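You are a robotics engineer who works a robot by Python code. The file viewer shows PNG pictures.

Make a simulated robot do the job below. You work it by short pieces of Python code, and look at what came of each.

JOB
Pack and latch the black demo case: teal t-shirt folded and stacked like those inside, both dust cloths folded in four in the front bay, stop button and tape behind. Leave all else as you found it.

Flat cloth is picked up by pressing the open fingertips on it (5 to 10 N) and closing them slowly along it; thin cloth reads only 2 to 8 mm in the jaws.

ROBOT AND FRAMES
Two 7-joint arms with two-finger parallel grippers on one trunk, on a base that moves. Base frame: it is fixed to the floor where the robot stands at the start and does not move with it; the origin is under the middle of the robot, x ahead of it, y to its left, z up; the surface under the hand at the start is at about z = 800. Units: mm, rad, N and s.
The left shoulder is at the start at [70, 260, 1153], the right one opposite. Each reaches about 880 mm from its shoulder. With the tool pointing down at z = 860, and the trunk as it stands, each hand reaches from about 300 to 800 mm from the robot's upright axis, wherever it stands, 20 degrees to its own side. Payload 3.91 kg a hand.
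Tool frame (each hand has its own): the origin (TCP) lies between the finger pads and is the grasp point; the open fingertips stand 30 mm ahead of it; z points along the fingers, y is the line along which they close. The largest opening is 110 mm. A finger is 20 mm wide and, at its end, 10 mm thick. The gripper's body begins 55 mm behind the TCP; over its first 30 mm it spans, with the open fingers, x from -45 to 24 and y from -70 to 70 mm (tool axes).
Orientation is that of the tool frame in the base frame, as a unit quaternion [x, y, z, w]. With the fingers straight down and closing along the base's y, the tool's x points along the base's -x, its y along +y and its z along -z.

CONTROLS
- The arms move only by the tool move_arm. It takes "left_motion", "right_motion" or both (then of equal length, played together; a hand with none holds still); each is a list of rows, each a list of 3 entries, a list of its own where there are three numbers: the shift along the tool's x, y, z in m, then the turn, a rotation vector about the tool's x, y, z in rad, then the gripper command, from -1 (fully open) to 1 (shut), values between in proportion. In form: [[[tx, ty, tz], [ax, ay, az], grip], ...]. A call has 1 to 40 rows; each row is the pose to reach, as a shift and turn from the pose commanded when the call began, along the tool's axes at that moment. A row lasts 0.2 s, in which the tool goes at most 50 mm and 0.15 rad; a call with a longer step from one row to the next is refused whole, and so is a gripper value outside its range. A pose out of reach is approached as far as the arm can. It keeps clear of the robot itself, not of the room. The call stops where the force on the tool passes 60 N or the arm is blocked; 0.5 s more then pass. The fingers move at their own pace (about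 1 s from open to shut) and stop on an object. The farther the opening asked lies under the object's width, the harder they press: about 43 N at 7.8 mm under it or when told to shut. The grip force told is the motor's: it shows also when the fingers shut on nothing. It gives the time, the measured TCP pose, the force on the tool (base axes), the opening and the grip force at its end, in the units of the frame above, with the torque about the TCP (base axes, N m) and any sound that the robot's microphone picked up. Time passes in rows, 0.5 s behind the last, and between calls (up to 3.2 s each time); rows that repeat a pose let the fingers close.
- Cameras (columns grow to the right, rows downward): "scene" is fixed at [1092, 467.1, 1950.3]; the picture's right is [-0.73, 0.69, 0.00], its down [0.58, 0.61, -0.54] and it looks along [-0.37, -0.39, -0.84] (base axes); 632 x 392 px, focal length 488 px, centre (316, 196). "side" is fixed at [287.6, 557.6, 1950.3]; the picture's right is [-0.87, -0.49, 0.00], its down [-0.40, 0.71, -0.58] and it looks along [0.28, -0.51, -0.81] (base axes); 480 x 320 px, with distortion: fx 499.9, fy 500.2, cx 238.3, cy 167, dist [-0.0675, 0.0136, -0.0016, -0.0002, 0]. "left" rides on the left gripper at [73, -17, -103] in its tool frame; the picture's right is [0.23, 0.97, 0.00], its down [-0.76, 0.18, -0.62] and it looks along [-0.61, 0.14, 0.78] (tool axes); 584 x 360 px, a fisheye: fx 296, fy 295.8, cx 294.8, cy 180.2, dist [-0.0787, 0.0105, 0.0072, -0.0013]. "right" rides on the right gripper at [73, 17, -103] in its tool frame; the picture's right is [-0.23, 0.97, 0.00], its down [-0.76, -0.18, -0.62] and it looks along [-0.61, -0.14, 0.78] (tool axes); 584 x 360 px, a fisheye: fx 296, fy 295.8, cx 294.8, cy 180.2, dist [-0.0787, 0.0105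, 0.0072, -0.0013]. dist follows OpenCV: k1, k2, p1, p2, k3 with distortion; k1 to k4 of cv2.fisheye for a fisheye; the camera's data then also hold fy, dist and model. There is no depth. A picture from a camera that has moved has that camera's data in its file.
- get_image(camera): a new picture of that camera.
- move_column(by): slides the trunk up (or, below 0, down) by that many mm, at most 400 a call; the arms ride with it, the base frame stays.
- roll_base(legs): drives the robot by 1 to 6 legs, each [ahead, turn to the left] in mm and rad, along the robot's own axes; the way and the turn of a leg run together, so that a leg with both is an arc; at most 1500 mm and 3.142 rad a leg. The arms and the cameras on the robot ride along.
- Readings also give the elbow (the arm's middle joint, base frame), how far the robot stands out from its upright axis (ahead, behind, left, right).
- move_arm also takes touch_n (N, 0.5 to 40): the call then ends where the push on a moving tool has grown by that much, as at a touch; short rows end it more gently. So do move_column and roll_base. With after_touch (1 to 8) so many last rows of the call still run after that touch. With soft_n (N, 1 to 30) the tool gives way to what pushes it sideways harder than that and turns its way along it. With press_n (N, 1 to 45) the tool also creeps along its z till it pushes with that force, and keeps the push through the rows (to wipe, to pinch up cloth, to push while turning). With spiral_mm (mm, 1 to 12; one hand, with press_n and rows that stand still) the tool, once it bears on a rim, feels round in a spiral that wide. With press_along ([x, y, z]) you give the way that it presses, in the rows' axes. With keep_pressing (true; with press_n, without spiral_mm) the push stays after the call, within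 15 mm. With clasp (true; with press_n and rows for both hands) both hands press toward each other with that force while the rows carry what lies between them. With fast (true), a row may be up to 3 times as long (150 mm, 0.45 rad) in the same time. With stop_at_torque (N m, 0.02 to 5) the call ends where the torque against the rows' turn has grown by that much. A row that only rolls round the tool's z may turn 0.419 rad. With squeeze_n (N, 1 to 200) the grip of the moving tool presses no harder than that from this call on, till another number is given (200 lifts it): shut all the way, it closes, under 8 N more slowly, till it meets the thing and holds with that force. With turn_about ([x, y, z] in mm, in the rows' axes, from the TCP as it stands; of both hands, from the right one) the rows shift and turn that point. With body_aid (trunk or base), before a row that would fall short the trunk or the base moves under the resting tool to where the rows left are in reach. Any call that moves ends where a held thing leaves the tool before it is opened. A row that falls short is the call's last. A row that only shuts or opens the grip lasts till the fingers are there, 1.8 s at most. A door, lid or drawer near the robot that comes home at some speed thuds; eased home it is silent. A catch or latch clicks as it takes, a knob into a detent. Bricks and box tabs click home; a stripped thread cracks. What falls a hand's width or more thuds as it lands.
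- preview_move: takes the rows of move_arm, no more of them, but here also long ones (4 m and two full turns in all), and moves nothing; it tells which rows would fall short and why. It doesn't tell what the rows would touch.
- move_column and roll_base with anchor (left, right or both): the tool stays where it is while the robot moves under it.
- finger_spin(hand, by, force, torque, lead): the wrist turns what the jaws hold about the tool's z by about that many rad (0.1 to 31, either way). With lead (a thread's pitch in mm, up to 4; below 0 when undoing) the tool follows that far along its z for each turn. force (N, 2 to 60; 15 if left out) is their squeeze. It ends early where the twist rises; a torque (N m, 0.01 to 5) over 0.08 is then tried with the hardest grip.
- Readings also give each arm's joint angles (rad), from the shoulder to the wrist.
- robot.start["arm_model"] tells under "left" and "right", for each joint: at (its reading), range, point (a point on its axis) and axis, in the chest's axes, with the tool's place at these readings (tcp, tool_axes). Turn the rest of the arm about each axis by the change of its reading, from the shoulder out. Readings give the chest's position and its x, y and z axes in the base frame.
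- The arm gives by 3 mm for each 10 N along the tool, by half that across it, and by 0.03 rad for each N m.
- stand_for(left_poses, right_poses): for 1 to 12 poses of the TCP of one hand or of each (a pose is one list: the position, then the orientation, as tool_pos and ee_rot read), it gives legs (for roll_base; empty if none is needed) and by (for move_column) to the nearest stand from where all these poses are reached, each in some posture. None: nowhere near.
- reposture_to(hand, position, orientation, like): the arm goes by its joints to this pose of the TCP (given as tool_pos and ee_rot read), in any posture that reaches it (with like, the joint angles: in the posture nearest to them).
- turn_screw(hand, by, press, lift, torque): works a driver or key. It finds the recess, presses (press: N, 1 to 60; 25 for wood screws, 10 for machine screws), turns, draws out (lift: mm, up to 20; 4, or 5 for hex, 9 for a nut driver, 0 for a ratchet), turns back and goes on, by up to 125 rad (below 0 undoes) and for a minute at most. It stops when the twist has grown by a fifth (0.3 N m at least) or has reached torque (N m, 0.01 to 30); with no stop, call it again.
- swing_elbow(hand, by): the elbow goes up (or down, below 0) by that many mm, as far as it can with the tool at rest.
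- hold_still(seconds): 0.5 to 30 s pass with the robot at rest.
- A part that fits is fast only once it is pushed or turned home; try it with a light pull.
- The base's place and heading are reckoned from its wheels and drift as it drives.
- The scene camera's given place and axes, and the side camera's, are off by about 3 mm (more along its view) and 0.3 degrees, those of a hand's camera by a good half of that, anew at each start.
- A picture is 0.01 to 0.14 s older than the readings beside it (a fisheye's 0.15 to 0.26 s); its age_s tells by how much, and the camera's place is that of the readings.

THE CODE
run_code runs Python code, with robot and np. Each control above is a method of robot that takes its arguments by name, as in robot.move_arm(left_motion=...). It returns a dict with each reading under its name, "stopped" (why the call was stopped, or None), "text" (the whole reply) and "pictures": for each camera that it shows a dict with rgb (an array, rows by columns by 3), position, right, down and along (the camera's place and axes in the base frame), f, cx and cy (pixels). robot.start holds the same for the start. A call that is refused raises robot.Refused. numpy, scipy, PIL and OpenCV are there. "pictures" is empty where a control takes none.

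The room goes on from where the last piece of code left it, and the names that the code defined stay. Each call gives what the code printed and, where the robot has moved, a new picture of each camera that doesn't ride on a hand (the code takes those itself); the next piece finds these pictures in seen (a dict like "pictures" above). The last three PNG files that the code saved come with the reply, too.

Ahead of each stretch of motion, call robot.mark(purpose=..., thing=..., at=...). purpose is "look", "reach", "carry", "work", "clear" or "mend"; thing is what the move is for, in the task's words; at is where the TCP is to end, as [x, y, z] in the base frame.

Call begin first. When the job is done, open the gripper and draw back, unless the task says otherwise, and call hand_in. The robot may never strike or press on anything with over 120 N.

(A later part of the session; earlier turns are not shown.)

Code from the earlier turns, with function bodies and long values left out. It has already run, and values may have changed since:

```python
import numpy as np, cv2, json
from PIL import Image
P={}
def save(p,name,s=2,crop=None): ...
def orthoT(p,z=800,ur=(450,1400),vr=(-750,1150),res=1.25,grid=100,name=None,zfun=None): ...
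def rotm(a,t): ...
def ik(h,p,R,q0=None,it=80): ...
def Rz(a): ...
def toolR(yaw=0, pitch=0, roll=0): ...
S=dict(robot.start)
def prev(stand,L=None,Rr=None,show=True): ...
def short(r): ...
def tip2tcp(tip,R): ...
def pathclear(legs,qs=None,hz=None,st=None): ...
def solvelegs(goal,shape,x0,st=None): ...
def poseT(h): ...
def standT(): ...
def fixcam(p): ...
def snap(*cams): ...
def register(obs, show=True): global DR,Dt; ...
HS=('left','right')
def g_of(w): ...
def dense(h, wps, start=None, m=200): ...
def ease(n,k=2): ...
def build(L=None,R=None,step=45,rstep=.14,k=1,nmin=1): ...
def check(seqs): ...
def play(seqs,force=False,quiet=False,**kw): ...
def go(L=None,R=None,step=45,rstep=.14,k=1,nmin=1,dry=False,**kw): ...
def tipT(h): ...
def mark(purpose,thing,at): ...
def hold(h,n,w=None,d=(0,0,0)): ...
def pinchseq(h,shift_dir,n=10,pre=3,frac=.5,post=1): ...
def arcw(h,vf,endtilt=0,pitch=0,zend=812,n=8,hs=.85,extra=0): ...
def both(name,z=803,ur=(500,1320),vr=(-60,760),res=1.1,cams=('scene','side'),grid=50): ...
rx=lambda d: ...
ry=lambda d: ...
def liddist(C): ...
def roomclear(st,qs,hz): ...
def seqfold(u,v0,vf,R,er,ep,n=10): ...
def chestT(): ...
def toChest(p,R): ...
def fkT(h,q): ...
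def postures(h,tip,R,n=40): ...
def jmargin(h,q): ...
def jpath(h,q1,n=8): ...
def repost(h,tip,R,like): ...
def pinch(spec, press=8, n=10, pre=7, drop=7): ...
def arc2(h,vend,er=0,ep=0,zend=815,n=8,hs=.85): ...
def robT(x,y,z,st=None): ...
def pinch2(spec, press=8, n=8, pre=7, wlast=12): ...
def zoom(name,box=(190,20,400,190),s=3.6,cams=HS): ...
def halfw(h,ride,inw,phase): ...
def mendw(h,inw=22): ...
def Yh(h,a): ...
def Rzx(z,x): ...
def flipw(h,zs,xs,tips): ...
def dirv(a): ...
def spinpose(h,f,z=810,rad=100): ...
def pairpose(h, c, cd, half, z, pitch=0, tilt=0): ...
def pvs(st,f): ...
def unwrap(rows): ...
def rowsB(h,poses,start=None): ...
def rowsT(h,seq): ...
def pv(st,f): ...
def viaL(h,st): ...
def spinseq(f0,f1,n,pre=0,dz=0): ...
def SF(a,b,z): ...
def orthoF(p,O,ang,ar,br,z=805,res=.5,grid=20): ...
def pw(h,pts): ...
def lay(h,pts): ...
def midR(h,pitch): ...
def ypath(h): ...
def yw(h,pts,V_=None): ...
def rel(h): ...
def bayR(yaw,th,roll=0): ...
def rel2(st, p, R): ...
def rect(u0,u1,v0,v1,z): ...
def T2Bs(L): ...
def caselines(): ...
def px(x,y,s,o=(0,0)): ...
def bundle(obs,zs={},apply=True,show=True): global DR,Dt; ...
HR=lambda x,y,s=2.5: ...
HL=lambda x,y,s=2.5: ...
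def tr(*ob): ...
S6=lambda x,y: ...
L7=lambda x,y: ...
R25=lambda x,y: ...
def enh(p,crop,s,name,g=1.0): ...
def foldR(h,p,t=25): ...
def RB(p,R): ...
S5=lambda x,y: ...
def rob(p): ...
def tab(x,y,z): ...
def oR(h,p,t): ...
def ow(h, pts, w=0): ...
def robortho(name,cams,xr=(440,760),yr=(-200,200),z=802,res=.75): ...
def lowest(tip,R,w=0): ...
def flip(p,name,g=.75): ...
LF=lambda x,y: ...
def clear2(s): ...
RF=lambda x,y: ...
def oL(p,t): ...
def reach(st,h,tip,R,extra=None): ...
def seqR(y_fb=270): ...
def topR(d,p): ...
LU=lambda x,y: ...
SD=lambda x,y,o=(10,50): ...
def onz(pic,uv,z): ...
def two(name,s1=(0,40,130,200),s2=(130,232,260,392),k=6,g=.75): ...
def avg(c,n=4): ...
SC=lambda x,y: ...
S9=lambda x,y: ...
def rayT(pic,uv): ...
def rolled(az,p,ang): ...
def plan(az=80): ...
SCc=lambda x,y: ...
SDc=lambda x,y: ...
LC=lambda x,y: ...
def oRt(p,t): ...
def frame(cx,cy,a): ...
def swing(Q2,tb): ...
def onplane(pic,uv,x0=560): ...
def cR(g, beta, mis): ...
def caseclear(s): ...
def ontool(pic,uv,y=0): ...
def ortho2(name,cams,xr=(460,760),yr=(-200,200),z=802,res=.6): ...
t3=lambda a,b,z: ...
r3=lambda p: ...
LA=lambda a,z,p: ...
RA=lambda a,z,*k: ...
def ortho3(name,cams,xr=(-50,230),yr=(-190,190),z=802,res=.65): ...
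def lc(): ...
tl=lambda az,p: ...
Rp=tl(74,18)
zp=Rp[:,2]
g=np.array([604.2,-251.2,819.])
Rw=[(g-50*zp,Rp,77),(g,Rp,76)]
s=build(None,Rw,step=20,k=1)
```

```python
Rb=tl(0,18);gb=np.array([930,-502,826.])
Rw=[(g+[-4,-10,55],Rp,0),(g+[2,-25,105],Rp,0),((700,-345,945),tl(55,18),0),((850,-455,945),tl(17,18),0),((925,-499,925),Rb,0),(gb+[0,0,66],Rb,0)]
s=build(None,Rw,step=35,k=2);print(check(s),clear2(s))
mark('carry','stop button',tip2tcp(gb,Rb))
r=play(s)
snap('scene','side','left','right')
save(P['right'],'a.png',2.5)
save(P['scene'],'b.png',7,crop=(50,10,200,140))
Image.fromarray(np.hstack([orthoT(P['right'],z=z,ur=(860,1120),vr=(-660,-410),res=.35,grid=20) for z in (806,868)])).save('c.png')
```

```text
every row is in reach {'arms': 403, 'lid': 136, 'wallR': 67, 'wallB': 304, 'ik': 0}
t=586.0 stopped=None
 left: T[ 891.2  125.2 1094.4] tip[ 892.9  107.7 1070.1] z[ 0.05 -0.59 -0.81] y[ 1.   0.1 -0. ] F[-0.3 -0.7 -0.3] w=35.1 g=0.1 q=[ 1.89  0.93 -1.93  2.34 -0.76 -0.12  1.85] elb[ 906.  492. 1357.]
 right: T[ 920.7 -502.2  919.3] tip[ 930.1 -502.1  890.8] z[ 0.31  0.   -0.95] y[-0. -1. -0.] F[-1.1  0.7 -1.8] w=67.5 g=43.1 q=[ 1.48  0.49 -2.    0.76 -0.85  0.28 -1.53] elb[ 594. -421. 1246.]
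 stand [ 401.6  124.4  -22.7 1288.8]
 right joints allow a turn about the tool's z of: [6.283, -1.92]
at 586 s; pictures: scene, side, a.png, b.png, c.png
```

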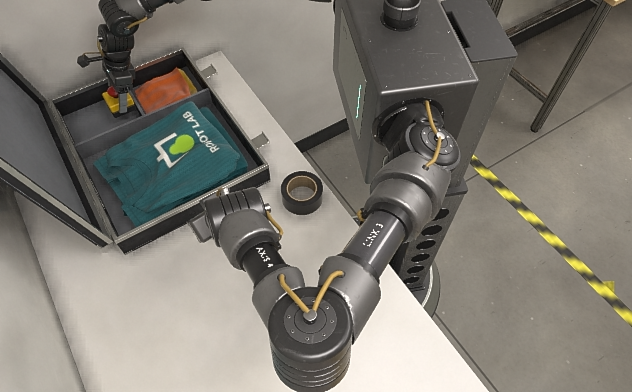

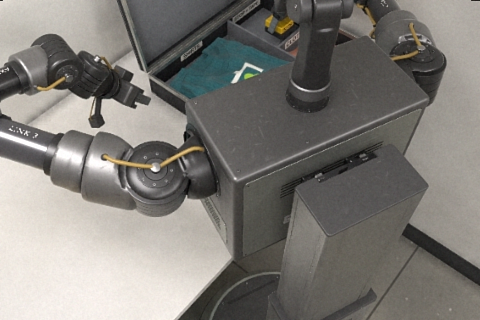

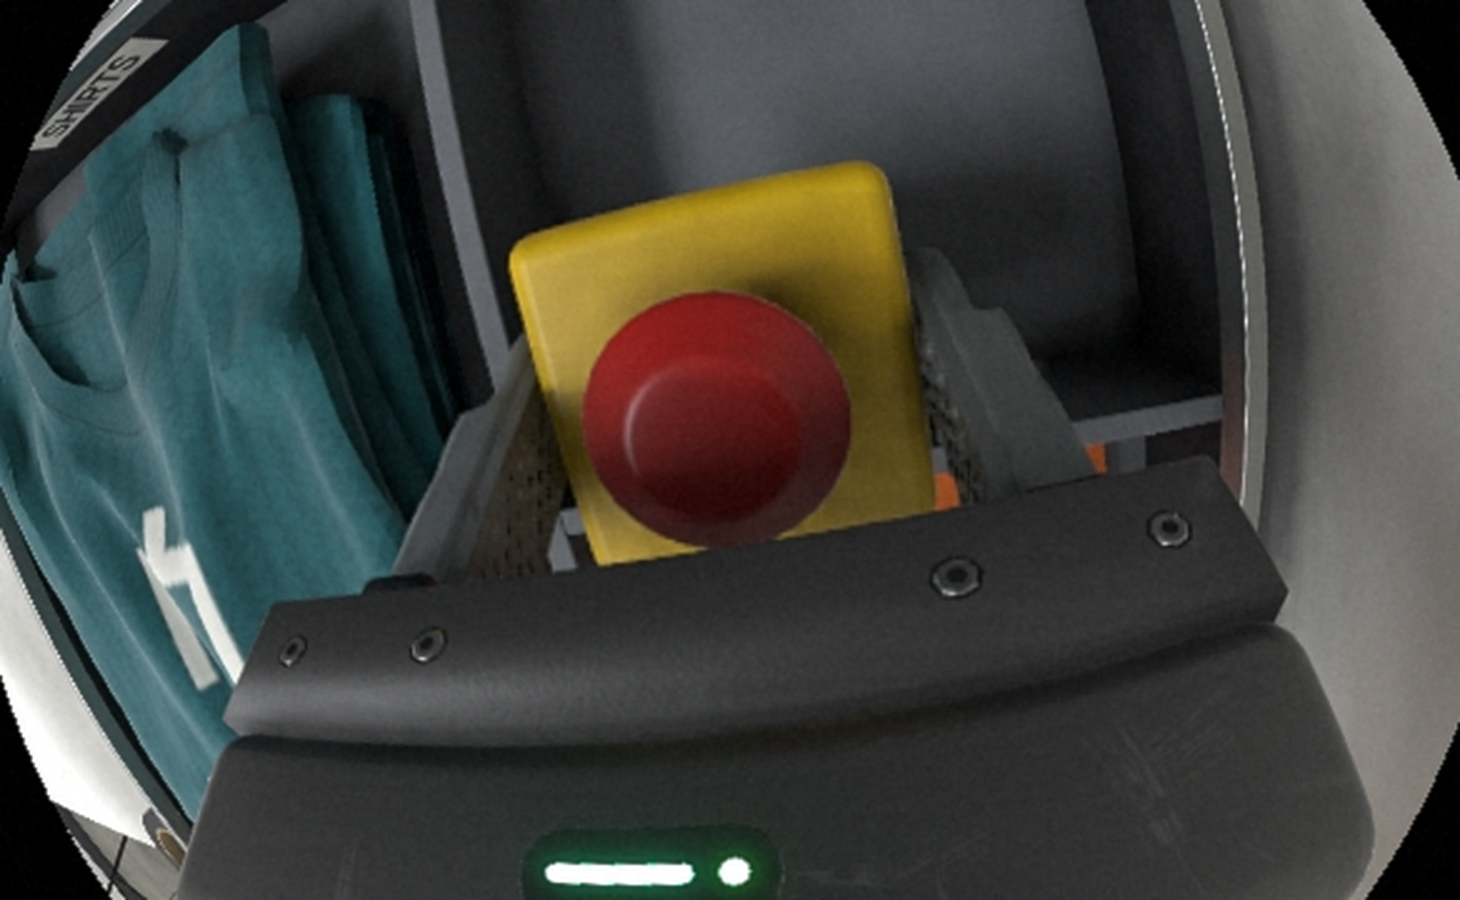

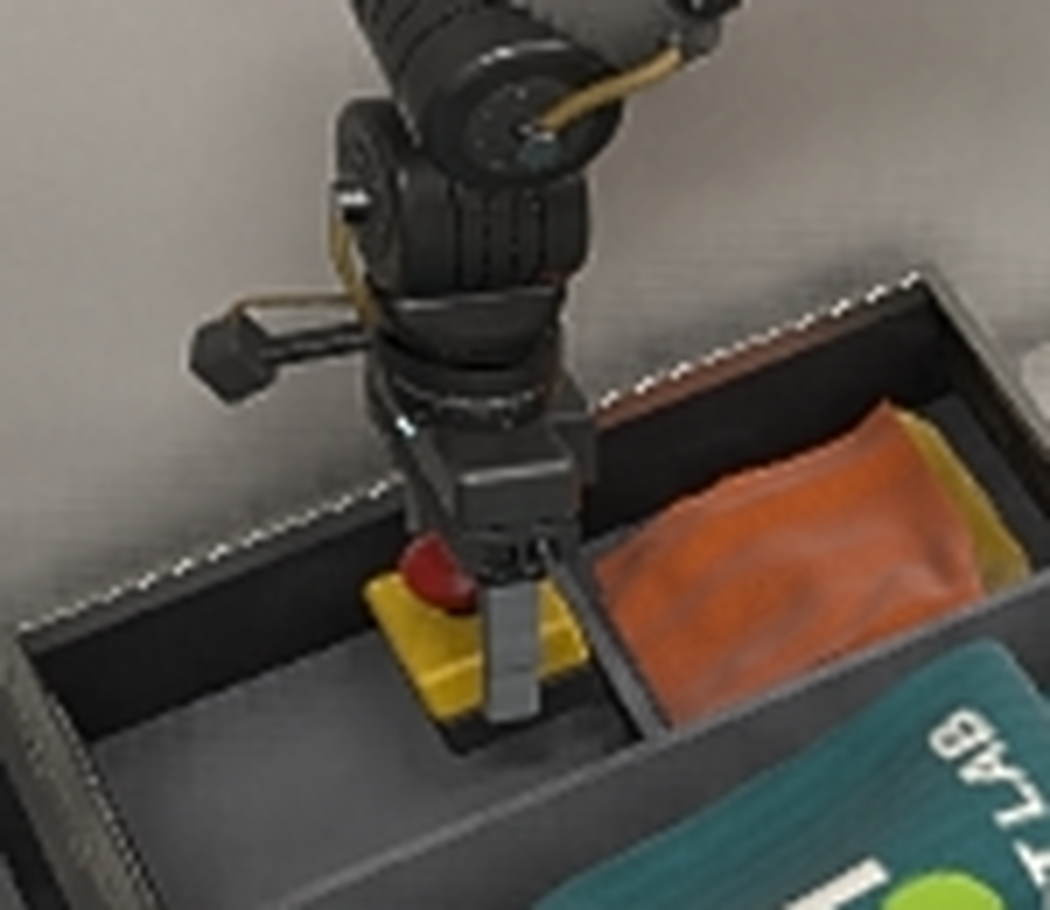

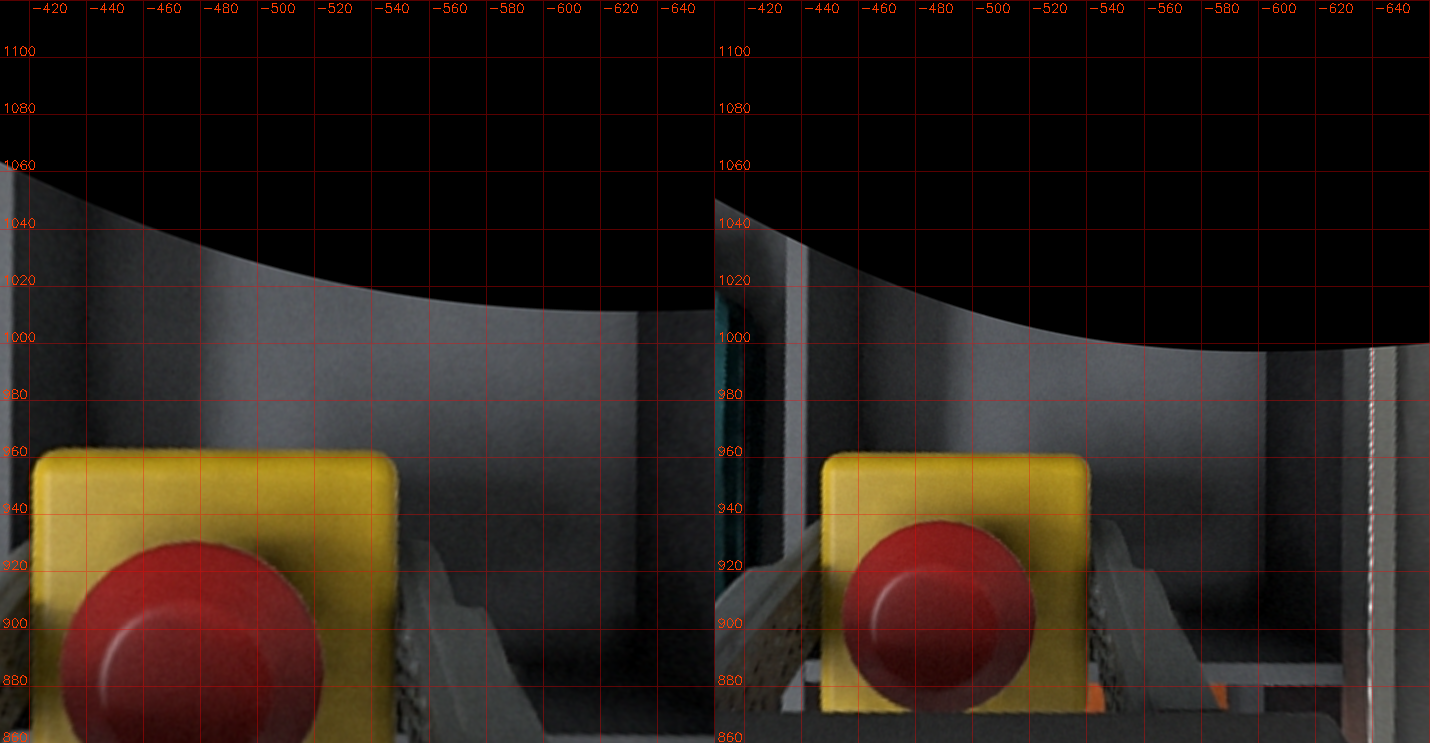

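```python
gb=np.array([933,-502,826.])
r=go(None,[(gb+[0,0,45],Rb,0),(gb+[0,0,11],Rb,0)],step=18,k=1,quiet=True)
p,R=poseT('right')
r=play({'right':[(p+np.array([0,0,-d]),R,0) for d in (3,6,9,12,15,18)]},touch_n=3)
```

```text
t=588.9 stopped=stopped in row 6 (right hand): the force on the tool changed by as much as was asked; the commanded pose now lies on the row's line, as far along as the tool got
 left: T[ 891.2  124.9 1094.2] tip[ 892.8  107.4 1069.9] z[ 0.05 -0.59 -0.81] y[ 1.   0.1 -0. ] F[-0.4 -0.5 -0.2] w=35.1 g=0.1 q=[ 1.89  0.93 -1.93  2.34 -0.76 -0.12  1.85] elb[ 906.  492. 1357.]
 right: T[ 923.6 -502.7  855.4] tip[ 932.8 -502.8  826.8] z[ 0.31 -0.   -0.95] y[ 0. -1.  0.] F[-0.8  0.7 -2.1] w=67.5 g=42.3 q=[ 1.35  0.36 -2.07  0.49 -0.74  0.4  -1.56] elb[ 618. -384. 1194.]
 stand [ 401.6  124.   -22.7 1288.7]
 right joints allow a turn about the tool's z of: [4.712, -1.92]
 stopped in row 6 (right hand): the force on the tool changed by as much as was asked; the commanded pose now lies on the row's line, as far along as the tool got
at 589 s; pictures: scene, side
```

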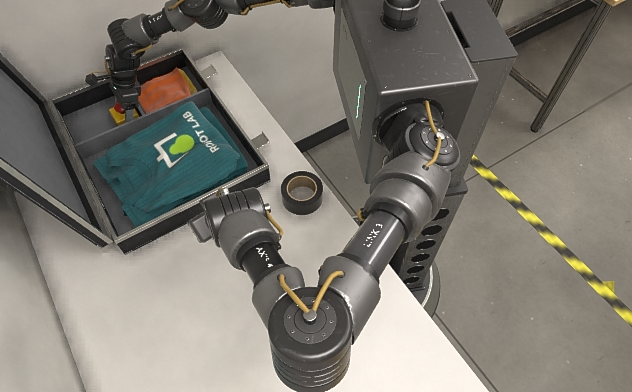

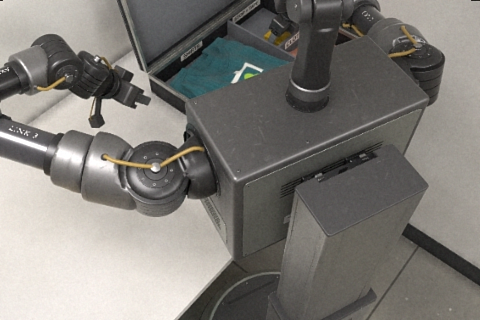

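```python
TC=np.array([619,21.]);gb=tipT('right');Rb=poseT('right')[1];zb=Rb[:,2]
def tapeplan(gam,psi):
    gp=np.r_[TC+47.5*dirv(gam)[:2],822]
    return [(gb,Rb,80,40),(gb-75*zb+[8,0,0],Rb,80,80),((880,-450,950),tl(-10,12),70,110),((740,-180,965),toolR((180+psi)/2),50,300),(gp+[0,0,80],toolR(psi),42,260),(gp,toolR(psi),42,90)]
for gam in (0,20,-20,40):
    Rw=tapeplan(gam,gam+90);s=build(None,Rw,step=45);print(gam,check(s)[:260],clear2(s))
for stc in [(490,100,-8,0),(485,85,-8,0),(480,60,-10,0),(470,40,-12,0)]:
  for gb_,psi in [(175,265),(110,200)]:
    gp=np.r_[np.array([1024,-564])+47.5*dirv(gb_)[:2],830]
    seq=[((800,-150,1000),toolR(150)),((900,-400,980),toolR((150+psi)/2)),(gp+[0,0,100],toolR(psi)),(gp,toolR(psi))]
    rr=prev(stc,None,[(tip2tcp(p,R),R) for p,R in seq],show=False);b=reach(np.r_[stc[:3],1288],'right',gp,toolR(psi));print(stc,psi,short(rr)[:150],None if b is None else (b[0].round(2),round(b[1])))
```

```text
0 every row is in reach {'arms': 118, 'lid': 121, 'wallR': 67, 'wallB': 301, 'ik': 0}
20 every row is in reach {'arms': 111, 'lid': 121, 'wallR': 67, 'wallB': 301, 'ik': 0}
-20 every row is in reach {'arms': 130, 'lid': 121, 'wallR': 67, 'wallB': 301, 'ik': 0}
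40 every row is in reach {'arms': 110, 'lid': 121, 'wallR': 67, 'wallB': 301, 'ik': 0}
(490, 100, -8, 0) 265 every row is in reach (array([ 1.3 ,  0.62, -1.87,  0.31, -1.2 ,  0.35,  2.88]), 32)
(490, 100, -8, 0) 200 every row is in reach (array([ 1.51,  0.61, -2.53,  0.79, -0.71,  0.59, -1.58]), -2)
(485, 85, -8, 0) 265 every row is in reach (array([ 1.28,  0.65, -1.69,  0.39, -1.24,  0.18,  2.87]), 32)
(485, 85, -8, 0) 200 every row is in reach (array([ 1.52,  0.6 , -2.53,  0.83, -0.71,  0.57, -1.54]), -2)
(480, 60, -10, 0) 265 every row is in reach (array([ 1.27,  0.61, -1.53,  0.43, -1.29,  0.02,  2.87]), 32)
(480, 60, -10, 0) 200 every row is in reach (array([ 0.79,  0.32,  0.4 ,  0.79, -0.83, -1.66,  2.95]), -2)
(470, 40, -12, 0) 265 every row is in reach (array([ 1.29,  0.47, -1.57,  0.28, -1.29,  0.05,  2.84]), 32)
(470, 40, -12, 0) 200 every row is in reach (array([ 0.83,  0.28,  0.31,  0.75, -0.79, -1.63,  2.97]), -2)
at 589 s; pictures: scene, side
```

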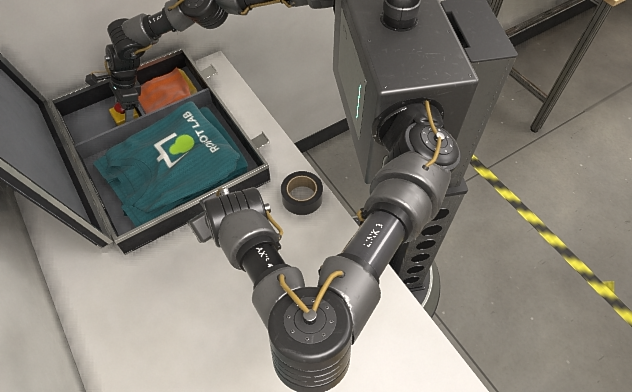

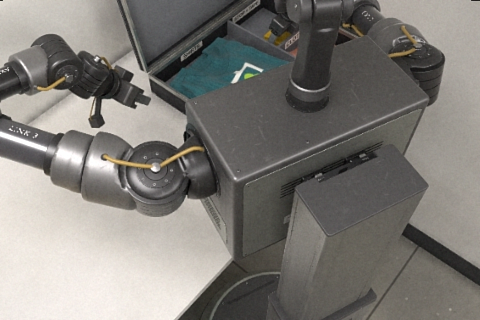

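```python
Rw=tapeplan(0,90)
mark('clear','stop button',(900,-480,960))
r=go(None,Rw[:2],step=25,quiet=True)
snap('scene','right');save(P['right'],'b.png',2);save(P['scene'],'c.png',7,crop=(50,10,200,140))
mark('reach','tape',(666,21,852))
r=go(None,Rw[2:5],step=42,k=2)
snap('scene','side','left','right')
Image.fromarray(np.hstack([orthoT(P[c],z=848,ur=(540,700),vr=(-70,100),res=.25,grid=20) for c in ('right','scene')])).save('a.png')
```

```text
t=595.8 stopped=None
 left: T[ 891.1  125.5 1094.5] tip[ 892.7  107.9 1070.3] z[ 0.05 -0.59 -0.81] y[ 1.   0.1 -0. ] F[-0.5 -0.5 -0.2] w=35.1 g=0.1 q=[ 1.9   0.93 -1.93  2.34 -0.76 -0.12  1.85] elb[ 906.  492. 1356.]
 right: T[667.9  22.8 932.2] tip[668.   22.7 902.2] z[ 0. -0. -1.] y[-1. -0. -0.] F[-0.7  0.2 -0.1] w=42.7 g=0.0 q=[ 1.59 -0.22 -1.96  2.14 -1.23 -0.2   1.93] elb[ 722. -191. 1282.]
 stand [ 401.4  124.7  -22.7 1287.6]
 right joints allow a turn about the tool's z of: [1.047, -4.887]
at 596 s; pictures: scene, side, b.png, c.png, a.png
```

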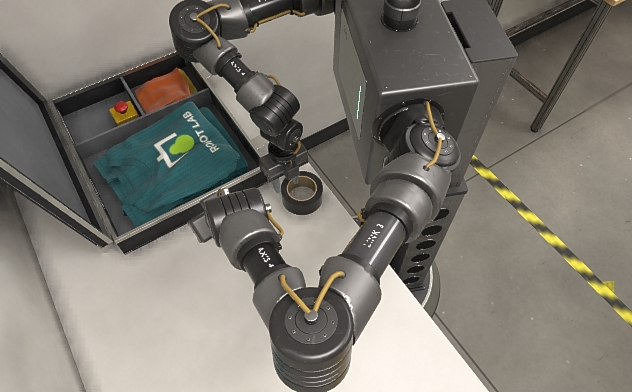

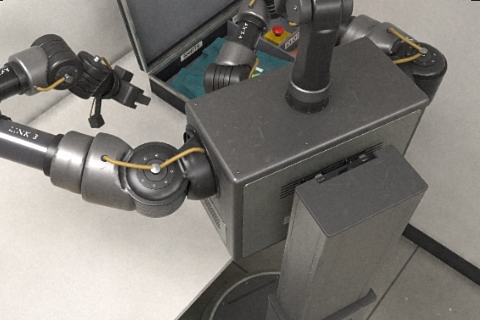

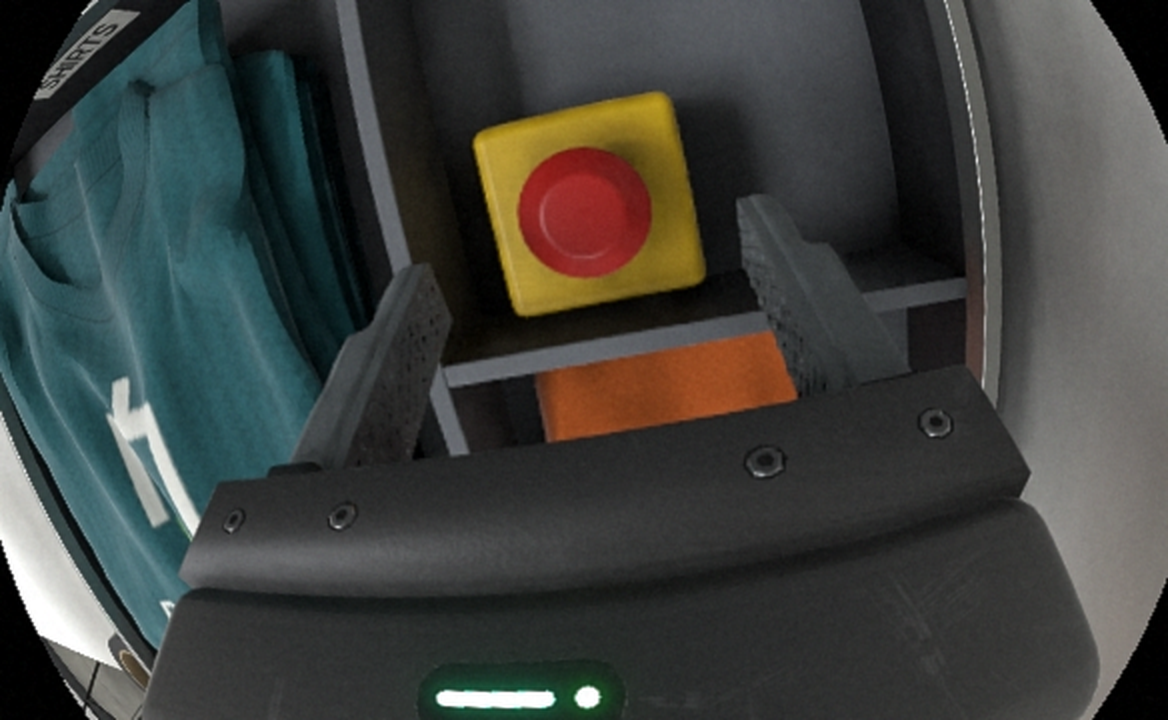

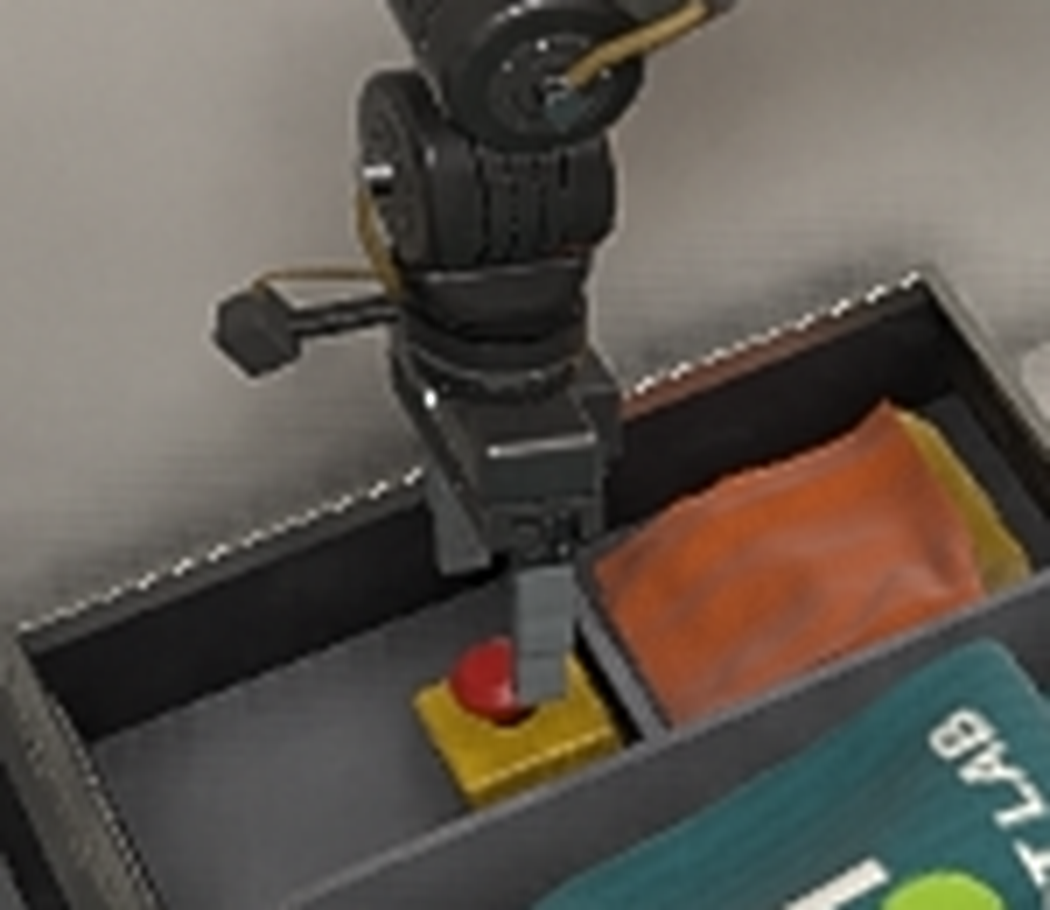

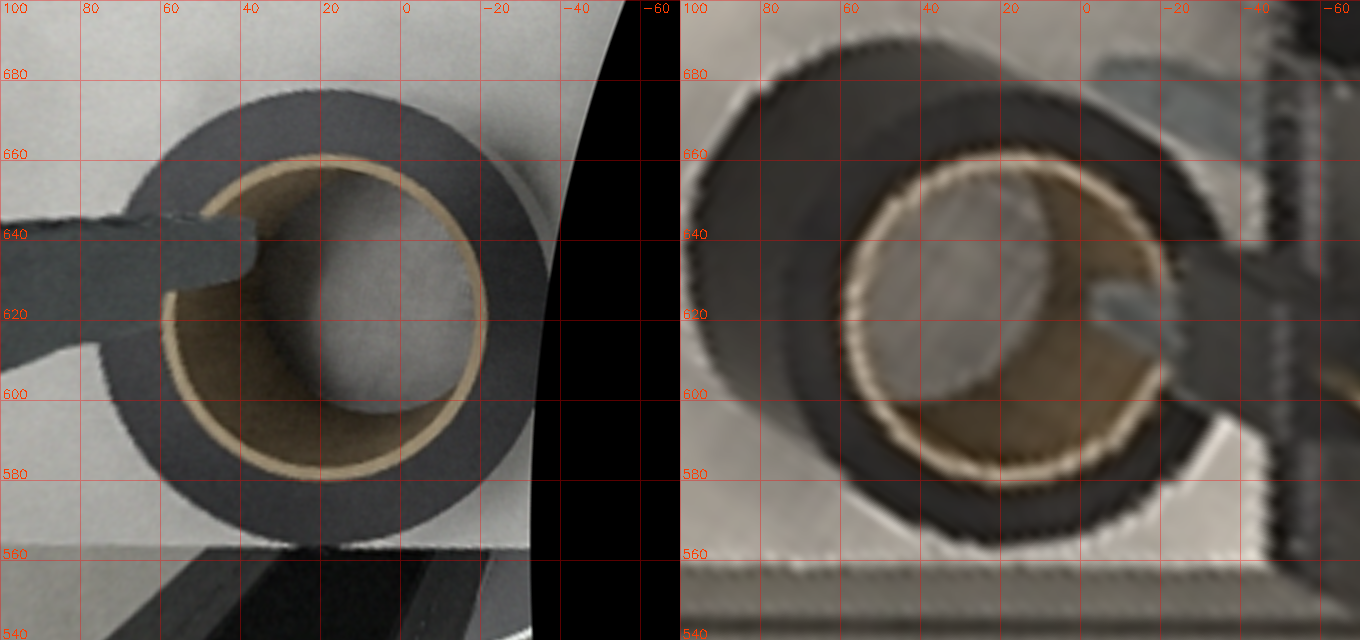

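```python
gp=np.array([667.5,19,816.]);Rt=toolR(90)
s=build(None,[(gp+[0,0,45],Rt,42),(gp,Rt,40)],step=22,k=1);s['right']+=[(s['right'][-1][0],Rt,0)]
r=play(s)
stB=standT()
Rw=[(gp+[2,0,70],Rt,0),(gp+[10,-30,140],toolR(100),0),((720,-230,985),toolR(175),0),(robT(490,-370,985,st=stB[:3]),toolR(235),0)]
s=build(None,Rw,step=38,k=2);print(len(s['right']),check(s),clear2(s))
qs={h:np.array(S[h+'_joint angles']) for h in HS}
for a in s['right']:qs['right'],e=ik('right',*toChest(a[0],a[1]),qs['right'])
for goal in [(485,85,-8),(488,92,-6),(480,60,-10)]:
    lg=solvelegs(np.array(goal,float),lambda x:[[0,x[0]],[x[1],x[2]]],[-.1,90,.3]);print(lg,pathclear(lg,qs))
    lg=solvelegs(np.array(goal,float),lambda x:[[x[0],x[1]],[0,x[2]]],[90,-.1,.3]);print(lg,pathclear(lg,qs))
```

```text
t=597.9 stopped=None
 left: T[ 891.1  125.5 1094.4] tip[ 892.7  107.9 1070.2] z[ 0.05 -0.59 -0.81] y[ 1.   0.1 -0. ] F[-0.5 -0.6 -0.4] w=35.1 g=0.0 q=[ 1.89  0.93 -1.93  2.34 -0.76 -0.12  1.85] elb[ 906.  492. 1357.]
 right: T[667.4  18.1 845.6] tip[667.3  18.3 815.6] z[-0.    0.01 -1.  ] y[-1.    0.01  0.  ] F[-0.4 -0.2 -0.2] w=20.5 g=42.9 q=[ 1.4  -0.2  -2.13  1.96 -1.13 -0.35  1.74] elb[ 713. -197. 1210.]
 stand [ 401.5  124.7  -22.7 1289.3]
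 right joints allow a turn about the tool's z of: [1.222, -4.712]
30 every row is in reach {'arms': 122, 'lid': 285, 'wallR': 91, 'wallB': 328, 'ik': 0}
[[0.0, -0.3512], [93.8, 0.6077]] (array([485.,  85.,  -8.]), {'wallR': 61, 'wallB': 227, 'lid': 142, 'col': 106, 'legs': 385})
[[92.4, -0.0947], [0.0, 0.3512]] (array([485.,  85.,  -8.]), {'wallR': 45, 'wallB': 213, 'lid': 142, 'col': 67, 'legs': 385})
[[0.0, -0.2213], [93.4, 0.5127]] (array([488.,  92.,  -6.]), {'wallR': 72, 'wallB': 257, 'lid': 123, 'col': 107, 'legs': 392})
[[92.5, 0.0701], [0.0, 0.2213]] (array([488.,  92.,  -6.]), {'wallR': 67, 'wallB': 246, 'lid': 123, 'col': 83, 'legs': 392})
[[0.0, -0.8076], [106.3, 1.0292]] (array([480.,  60., -10.]), {'wallR': 32, 'wallB': 188, 'lid': 120, 'col': 71, 'legs': 361})
[[103.1, -0.5861], [0.0, 0.8076]] (array([480.,  60., -10.]), {'wallR': 15, 'wallB': 120, 'lid': 115, 'col': 16, 'legs': 361})
at 598 s; pictures: scene, side
```

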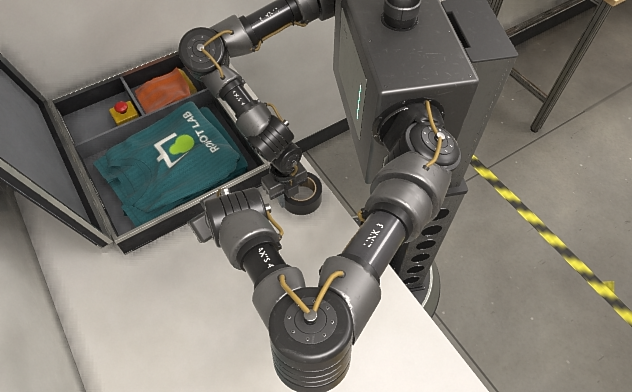

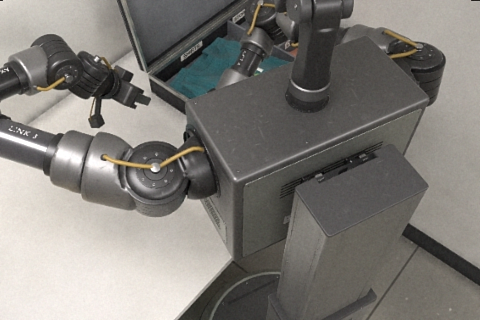

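```python
HG=np.array([1104,0,878.])
def eN(ph): a=np.radians(ph);return np.array([-np.cos(a),0,np.sin(a)]),np.array([np.sin(a),0,np.cos(a)])
def lidR(ph,th=0,ps=0):
    e,n=eN(ph);t=np.radians(th);z=np.array([0,-1,0])*np.cos(t)-n*np.sin(t);x=-e;R=np.c_[x,np.cross(z,x),z]
    return R@rotm([0,1,0],np.radians(ps))
def lidP(ph,r,v=-96,o=15): e,n=eN(ph);return HG+r*e+o*n+[0,v,0]
def latchR(az,p,cam): return tl(az,p) if cam=='top' else toolR(az,p)
for stc in [(488,92,-6),(485,85,-8),(490,100,-4)]:
  for dz in (0,100):
    for rr_ in (260,330):
        seq=[(lidP(100,rr_,0),lidR(100,-10))]+[(lidP(ph,rr_),lidR(ph,th)) for ph,th in ((100,-10),(80,0),(60,0),(40,10),(20,25),(3,45))]
        q=prev((*stc,dz),[(tip2tcp(p,R),R) for p,R in seq],None,show=False);print(stc,dz,rr_,'LID',short(q)[:140])
    for nm,v,azs in (('Llatch',-190,(35,55)),('Rlatch',-531,(0,-25))):
      for az in azs:
        R=tl(az,45);seq=[((680,(v-350)/2,1000),tl(az,20)),((585,v,870),R),((625,v,838),R),((657,v,892),R)]
        q=prev((*stc,dz),None,[(tip2tcp(p,R),R) for p,R in seq],show=False);print('     ',nm,az,short(q)[:140])
```

```text
(488, 92, -6) 0 260 LID left hand would fall short: row 7 (row 7: the arm would meet the other arm; short by 40.0 mm and 0.297 rad
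(488, 92, -6) 0 330 LID left hand would fall short: row 4, 5, 6, 7 (row 4: the arm would meet the other arm; short by 16.0 mm and 0.052 rad
      Llatch 35 right hand would fall short: row 1, 2, 3, 4 (row 1: joint 3, 4 at its end (1 is at the shoulder); short by 255.0 mm and 1.222 rad
      Llatch 55 right hand would fall short: row 1, 2, 3, 4 (row 1: joint 3, 4 at its end (1 is at the shoulder); short by 258.0 mm and 1.449 rad
      Rlatch 0 right hand would fall short: row 1, 2, 3, 4 (row 1: joint 3, 4 at its end (1 is at the shoulder); short by 370.0 mm and 0.89 rad
      Rlatch -25 right hand would fall short: row 1, 2, 3, 4 (row 1: joint 3, 4 at its end (1 is at the shoulder); short by 360.0 mm and 0.593 rad
(488, 92, -6) 100 260 LID left hand would fall short: row 7 (row 7: the arm would meet the other arm; short by 39.0 mm and 0.297 rad
(488, 92, -6) 100 330 LID left hand would fall short: row 6, 7 (row 6: the arm would meet the other arm; short by 47.0 mm and 0.209 rad
      Llatch 35 right hand would fall short: row 1, 2, 3, 4 (row 1: joint 3, 4 at its end (1 is at the shoulder); short by 203.0 mm and 1.047 rad
      Llatch 55 right hand would fall short: row 1, 2, 3, 4 (row 1: joint 3, 4 at its end (1 is at the shoulder); short by 205.0 mm and 1.257 rad
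      Rlatch 0 right hand would fall short: row 1, 2, 3, 4 (row 1: joint 3, 4 at its end (1 is at the shoulder); short by 313.0 mm and 0.785 rad
      Rlatch -25 right hand would fall short: row 1, 2, 3, 4 (row 1: joint 3, 4 at its end (1 is at the shoulder); short by 300.0 mm and 0.541 rad
(485, 85, -8) 0 260 LID left hand would fall short: row 7 (row 7: the arm would meet the other arm; short by 26.0 mm and 0.175 rad
(485, 85, -8) 0 330 LID left hand would fall short: row 5, 6, 7 (row 5: the arm would meet the other arm; short by 90.0 mm and 0.332 rad
      Llatch 35 right hand would fall short: row 1, 2, 3, 4 (row 1: joint 3, 4 at its end (1 is at the shoulder); short by 239.0 mm and 1.204 rad
      Llatch 55 right hand would fall short: row 1, 2, 3, 4 (row 1: joint 3, 4 at its end (1 is at the shoulder); short by 242.0 mm and 1.431 rad
      Rlatch 0 right hand would fall short: row 1, 2, 3, 4 (row 1: joint 3, 4 at its end (1 is at the shoulder); short by 351.0 mm and 0.908 rad
      Rlatch -25 right hand would fall short: row 1, 2, 3, 4 (row 1: joint 4 at its end (1 is at the shoulder); short by 343.0 mm and 0.628 rad
(485, 85, -8) 100 260 LID left hand would fall short: row 7 (row 7: the arm would meet the other arm; short by 27.0 mm and 0.192 rad
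(485, 85, -8) 100 330 LID left hand would fall short: row 6, 7 (row 6: the arm would meet the other arm; short by 65.0 mm and 0.279 rad
      Llatch 35 right hand would fall short: row 1, 2, 3, 4 (row 1: joint 3, 4 at its end (1 is at the shoulder); short by 185.0 mm and 1.03 rad
      Llatch 55 right hand would fall short: row 1, 2, 3 (row 1: joint 3, 4 at its end (1 is at the shoulder); short by 186.0 mm and 1.222 rad
      Rlatch 0 right hand would fall short: row 1, 2, 3 (row 1: joint 3, 4 at its end (1 is at the shoulder); short by 288.0 mm and 0.785 rad
      Rlatch -25 right hand would fall short: row 1, 2, 3, 4 (row 1: joint 3, 4 at its end (1 is at the shoulder); short by 275.0 mm and 0.524 rad
(490, 100, -4) 0 260 LID left hand would fall short: row 7 (row 7: the arm would meet the other arm; short by 51.0 mm and 0.367 rad
(490, 100, -4) 0 330 LID left hand would fall short: row 4, 5, 6, 7 (row 4: the arm would meet the other arm; short by 35.0 mm and 0.105 rad
      Llatch 35 right hand would fall short: row 1, 2, 3, 4 (row 1: joint 4 at its end (1 is at the shoulder); short by 274.0 mm and 1.239 rad
      Llatch 55 right hand would fall short: row 1, 2, 3, 4 (row 1: joint 3, 4 at its end (1 is at the shoulder); short by 275.0 mm and 1.466 rad
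      Rlatch 0 right hand would fall short: row 1, 2, 3, 4 (row 1: joint 3, 4 at its end (1 is at the shoulder); short by 390.0 mm and 0.89 rad
      Rlatch -25 right hand would fall short: row 1, 2, 3, 4 (row 1: joint 3, 4 at its end (1 is at the shoulder); short by 381.0 mm and 0.611 rad
(490, 100, -4) 100 260 LID left hand would fall short: row 7 (row 7: the arm would meet the other arm; short by 40.0 mm and 0.297 rad
(490, 100, -4) 100 330 LID left hand would fall short: row 6, 7 (row 6: the arm would meet the other arm; short by 56.0 mm and 0.244 rad
      Llatch 35 right hand would fall short: row 1, 2, 3, 4 (row 1: joint 3, 4 at its end (1 is at the shoulder); short by 221.0 mm and 1.082 rad
      Llatch 55 right hand would fall short: row 1, 2, 3, 4 (row 1: joint 3, 4 at its end (1 is at the shoulder); short by 223.0 mm and 1.292 rad
      Rlatch 0 right hand would fall short: row 1, 2, 3, 4 (row 1: joint 3, 4 at its end (1 is at the shoulder); short by 336.0 mm and 0.803 rad
      Rlatch -25 right hand would fall short: row 1, 2, 3, 4 (row 1: joint 3, 4 at its end (1 is at the shoulder); short by 324.0 mm and 0.541 rad
at 598 s; pictures: scene, side
```

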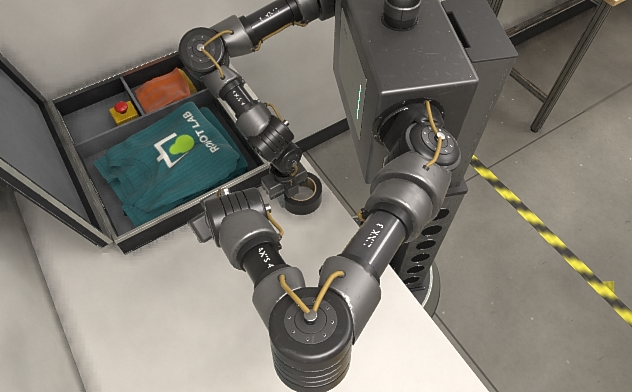

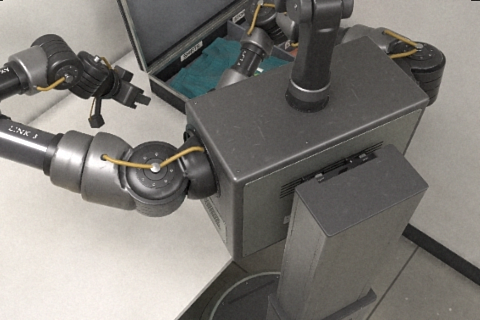

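```python
import inspect
print(standT(), tipT('right'), tipT('left'))
```

```text
(np.float64(401.52518096116506), np.float64(124.65295694374335), np.float64(-22.694748028905718), np.float64(1289.3)) [667.317651    18.29248366 815.60078073] [ 892.70057405  107.89003791 1070.17812508]
at 598 s; pictures: none, as the robot has not moved
```

```python
s=build(None,Rw,step=38,k=2)
print(len(s['right']),check(s),clear2(s),caseclear(s))
print([ (np.round(w[0]),) for w in Rw])
snap('scene','side','right')
save(P['scene'],'a.png',2.5);save(P['side'],'b.png',3);save(P['right'],'c.png',2)
```

```text
30 every row is in reach {'arms': 122, 'lid': 285, 'wallR': 91, 'wallB': 328, 'ik': 0} (56, 97)
[(array([670.,  19., 886.]),), (array([678., -11., 956.]),), (array([ 720, -230,  985]),), (array([ 711., -406.,  985.]),)]
at 598 s; pictures: scene, side, a.png, b.png, c.png
```

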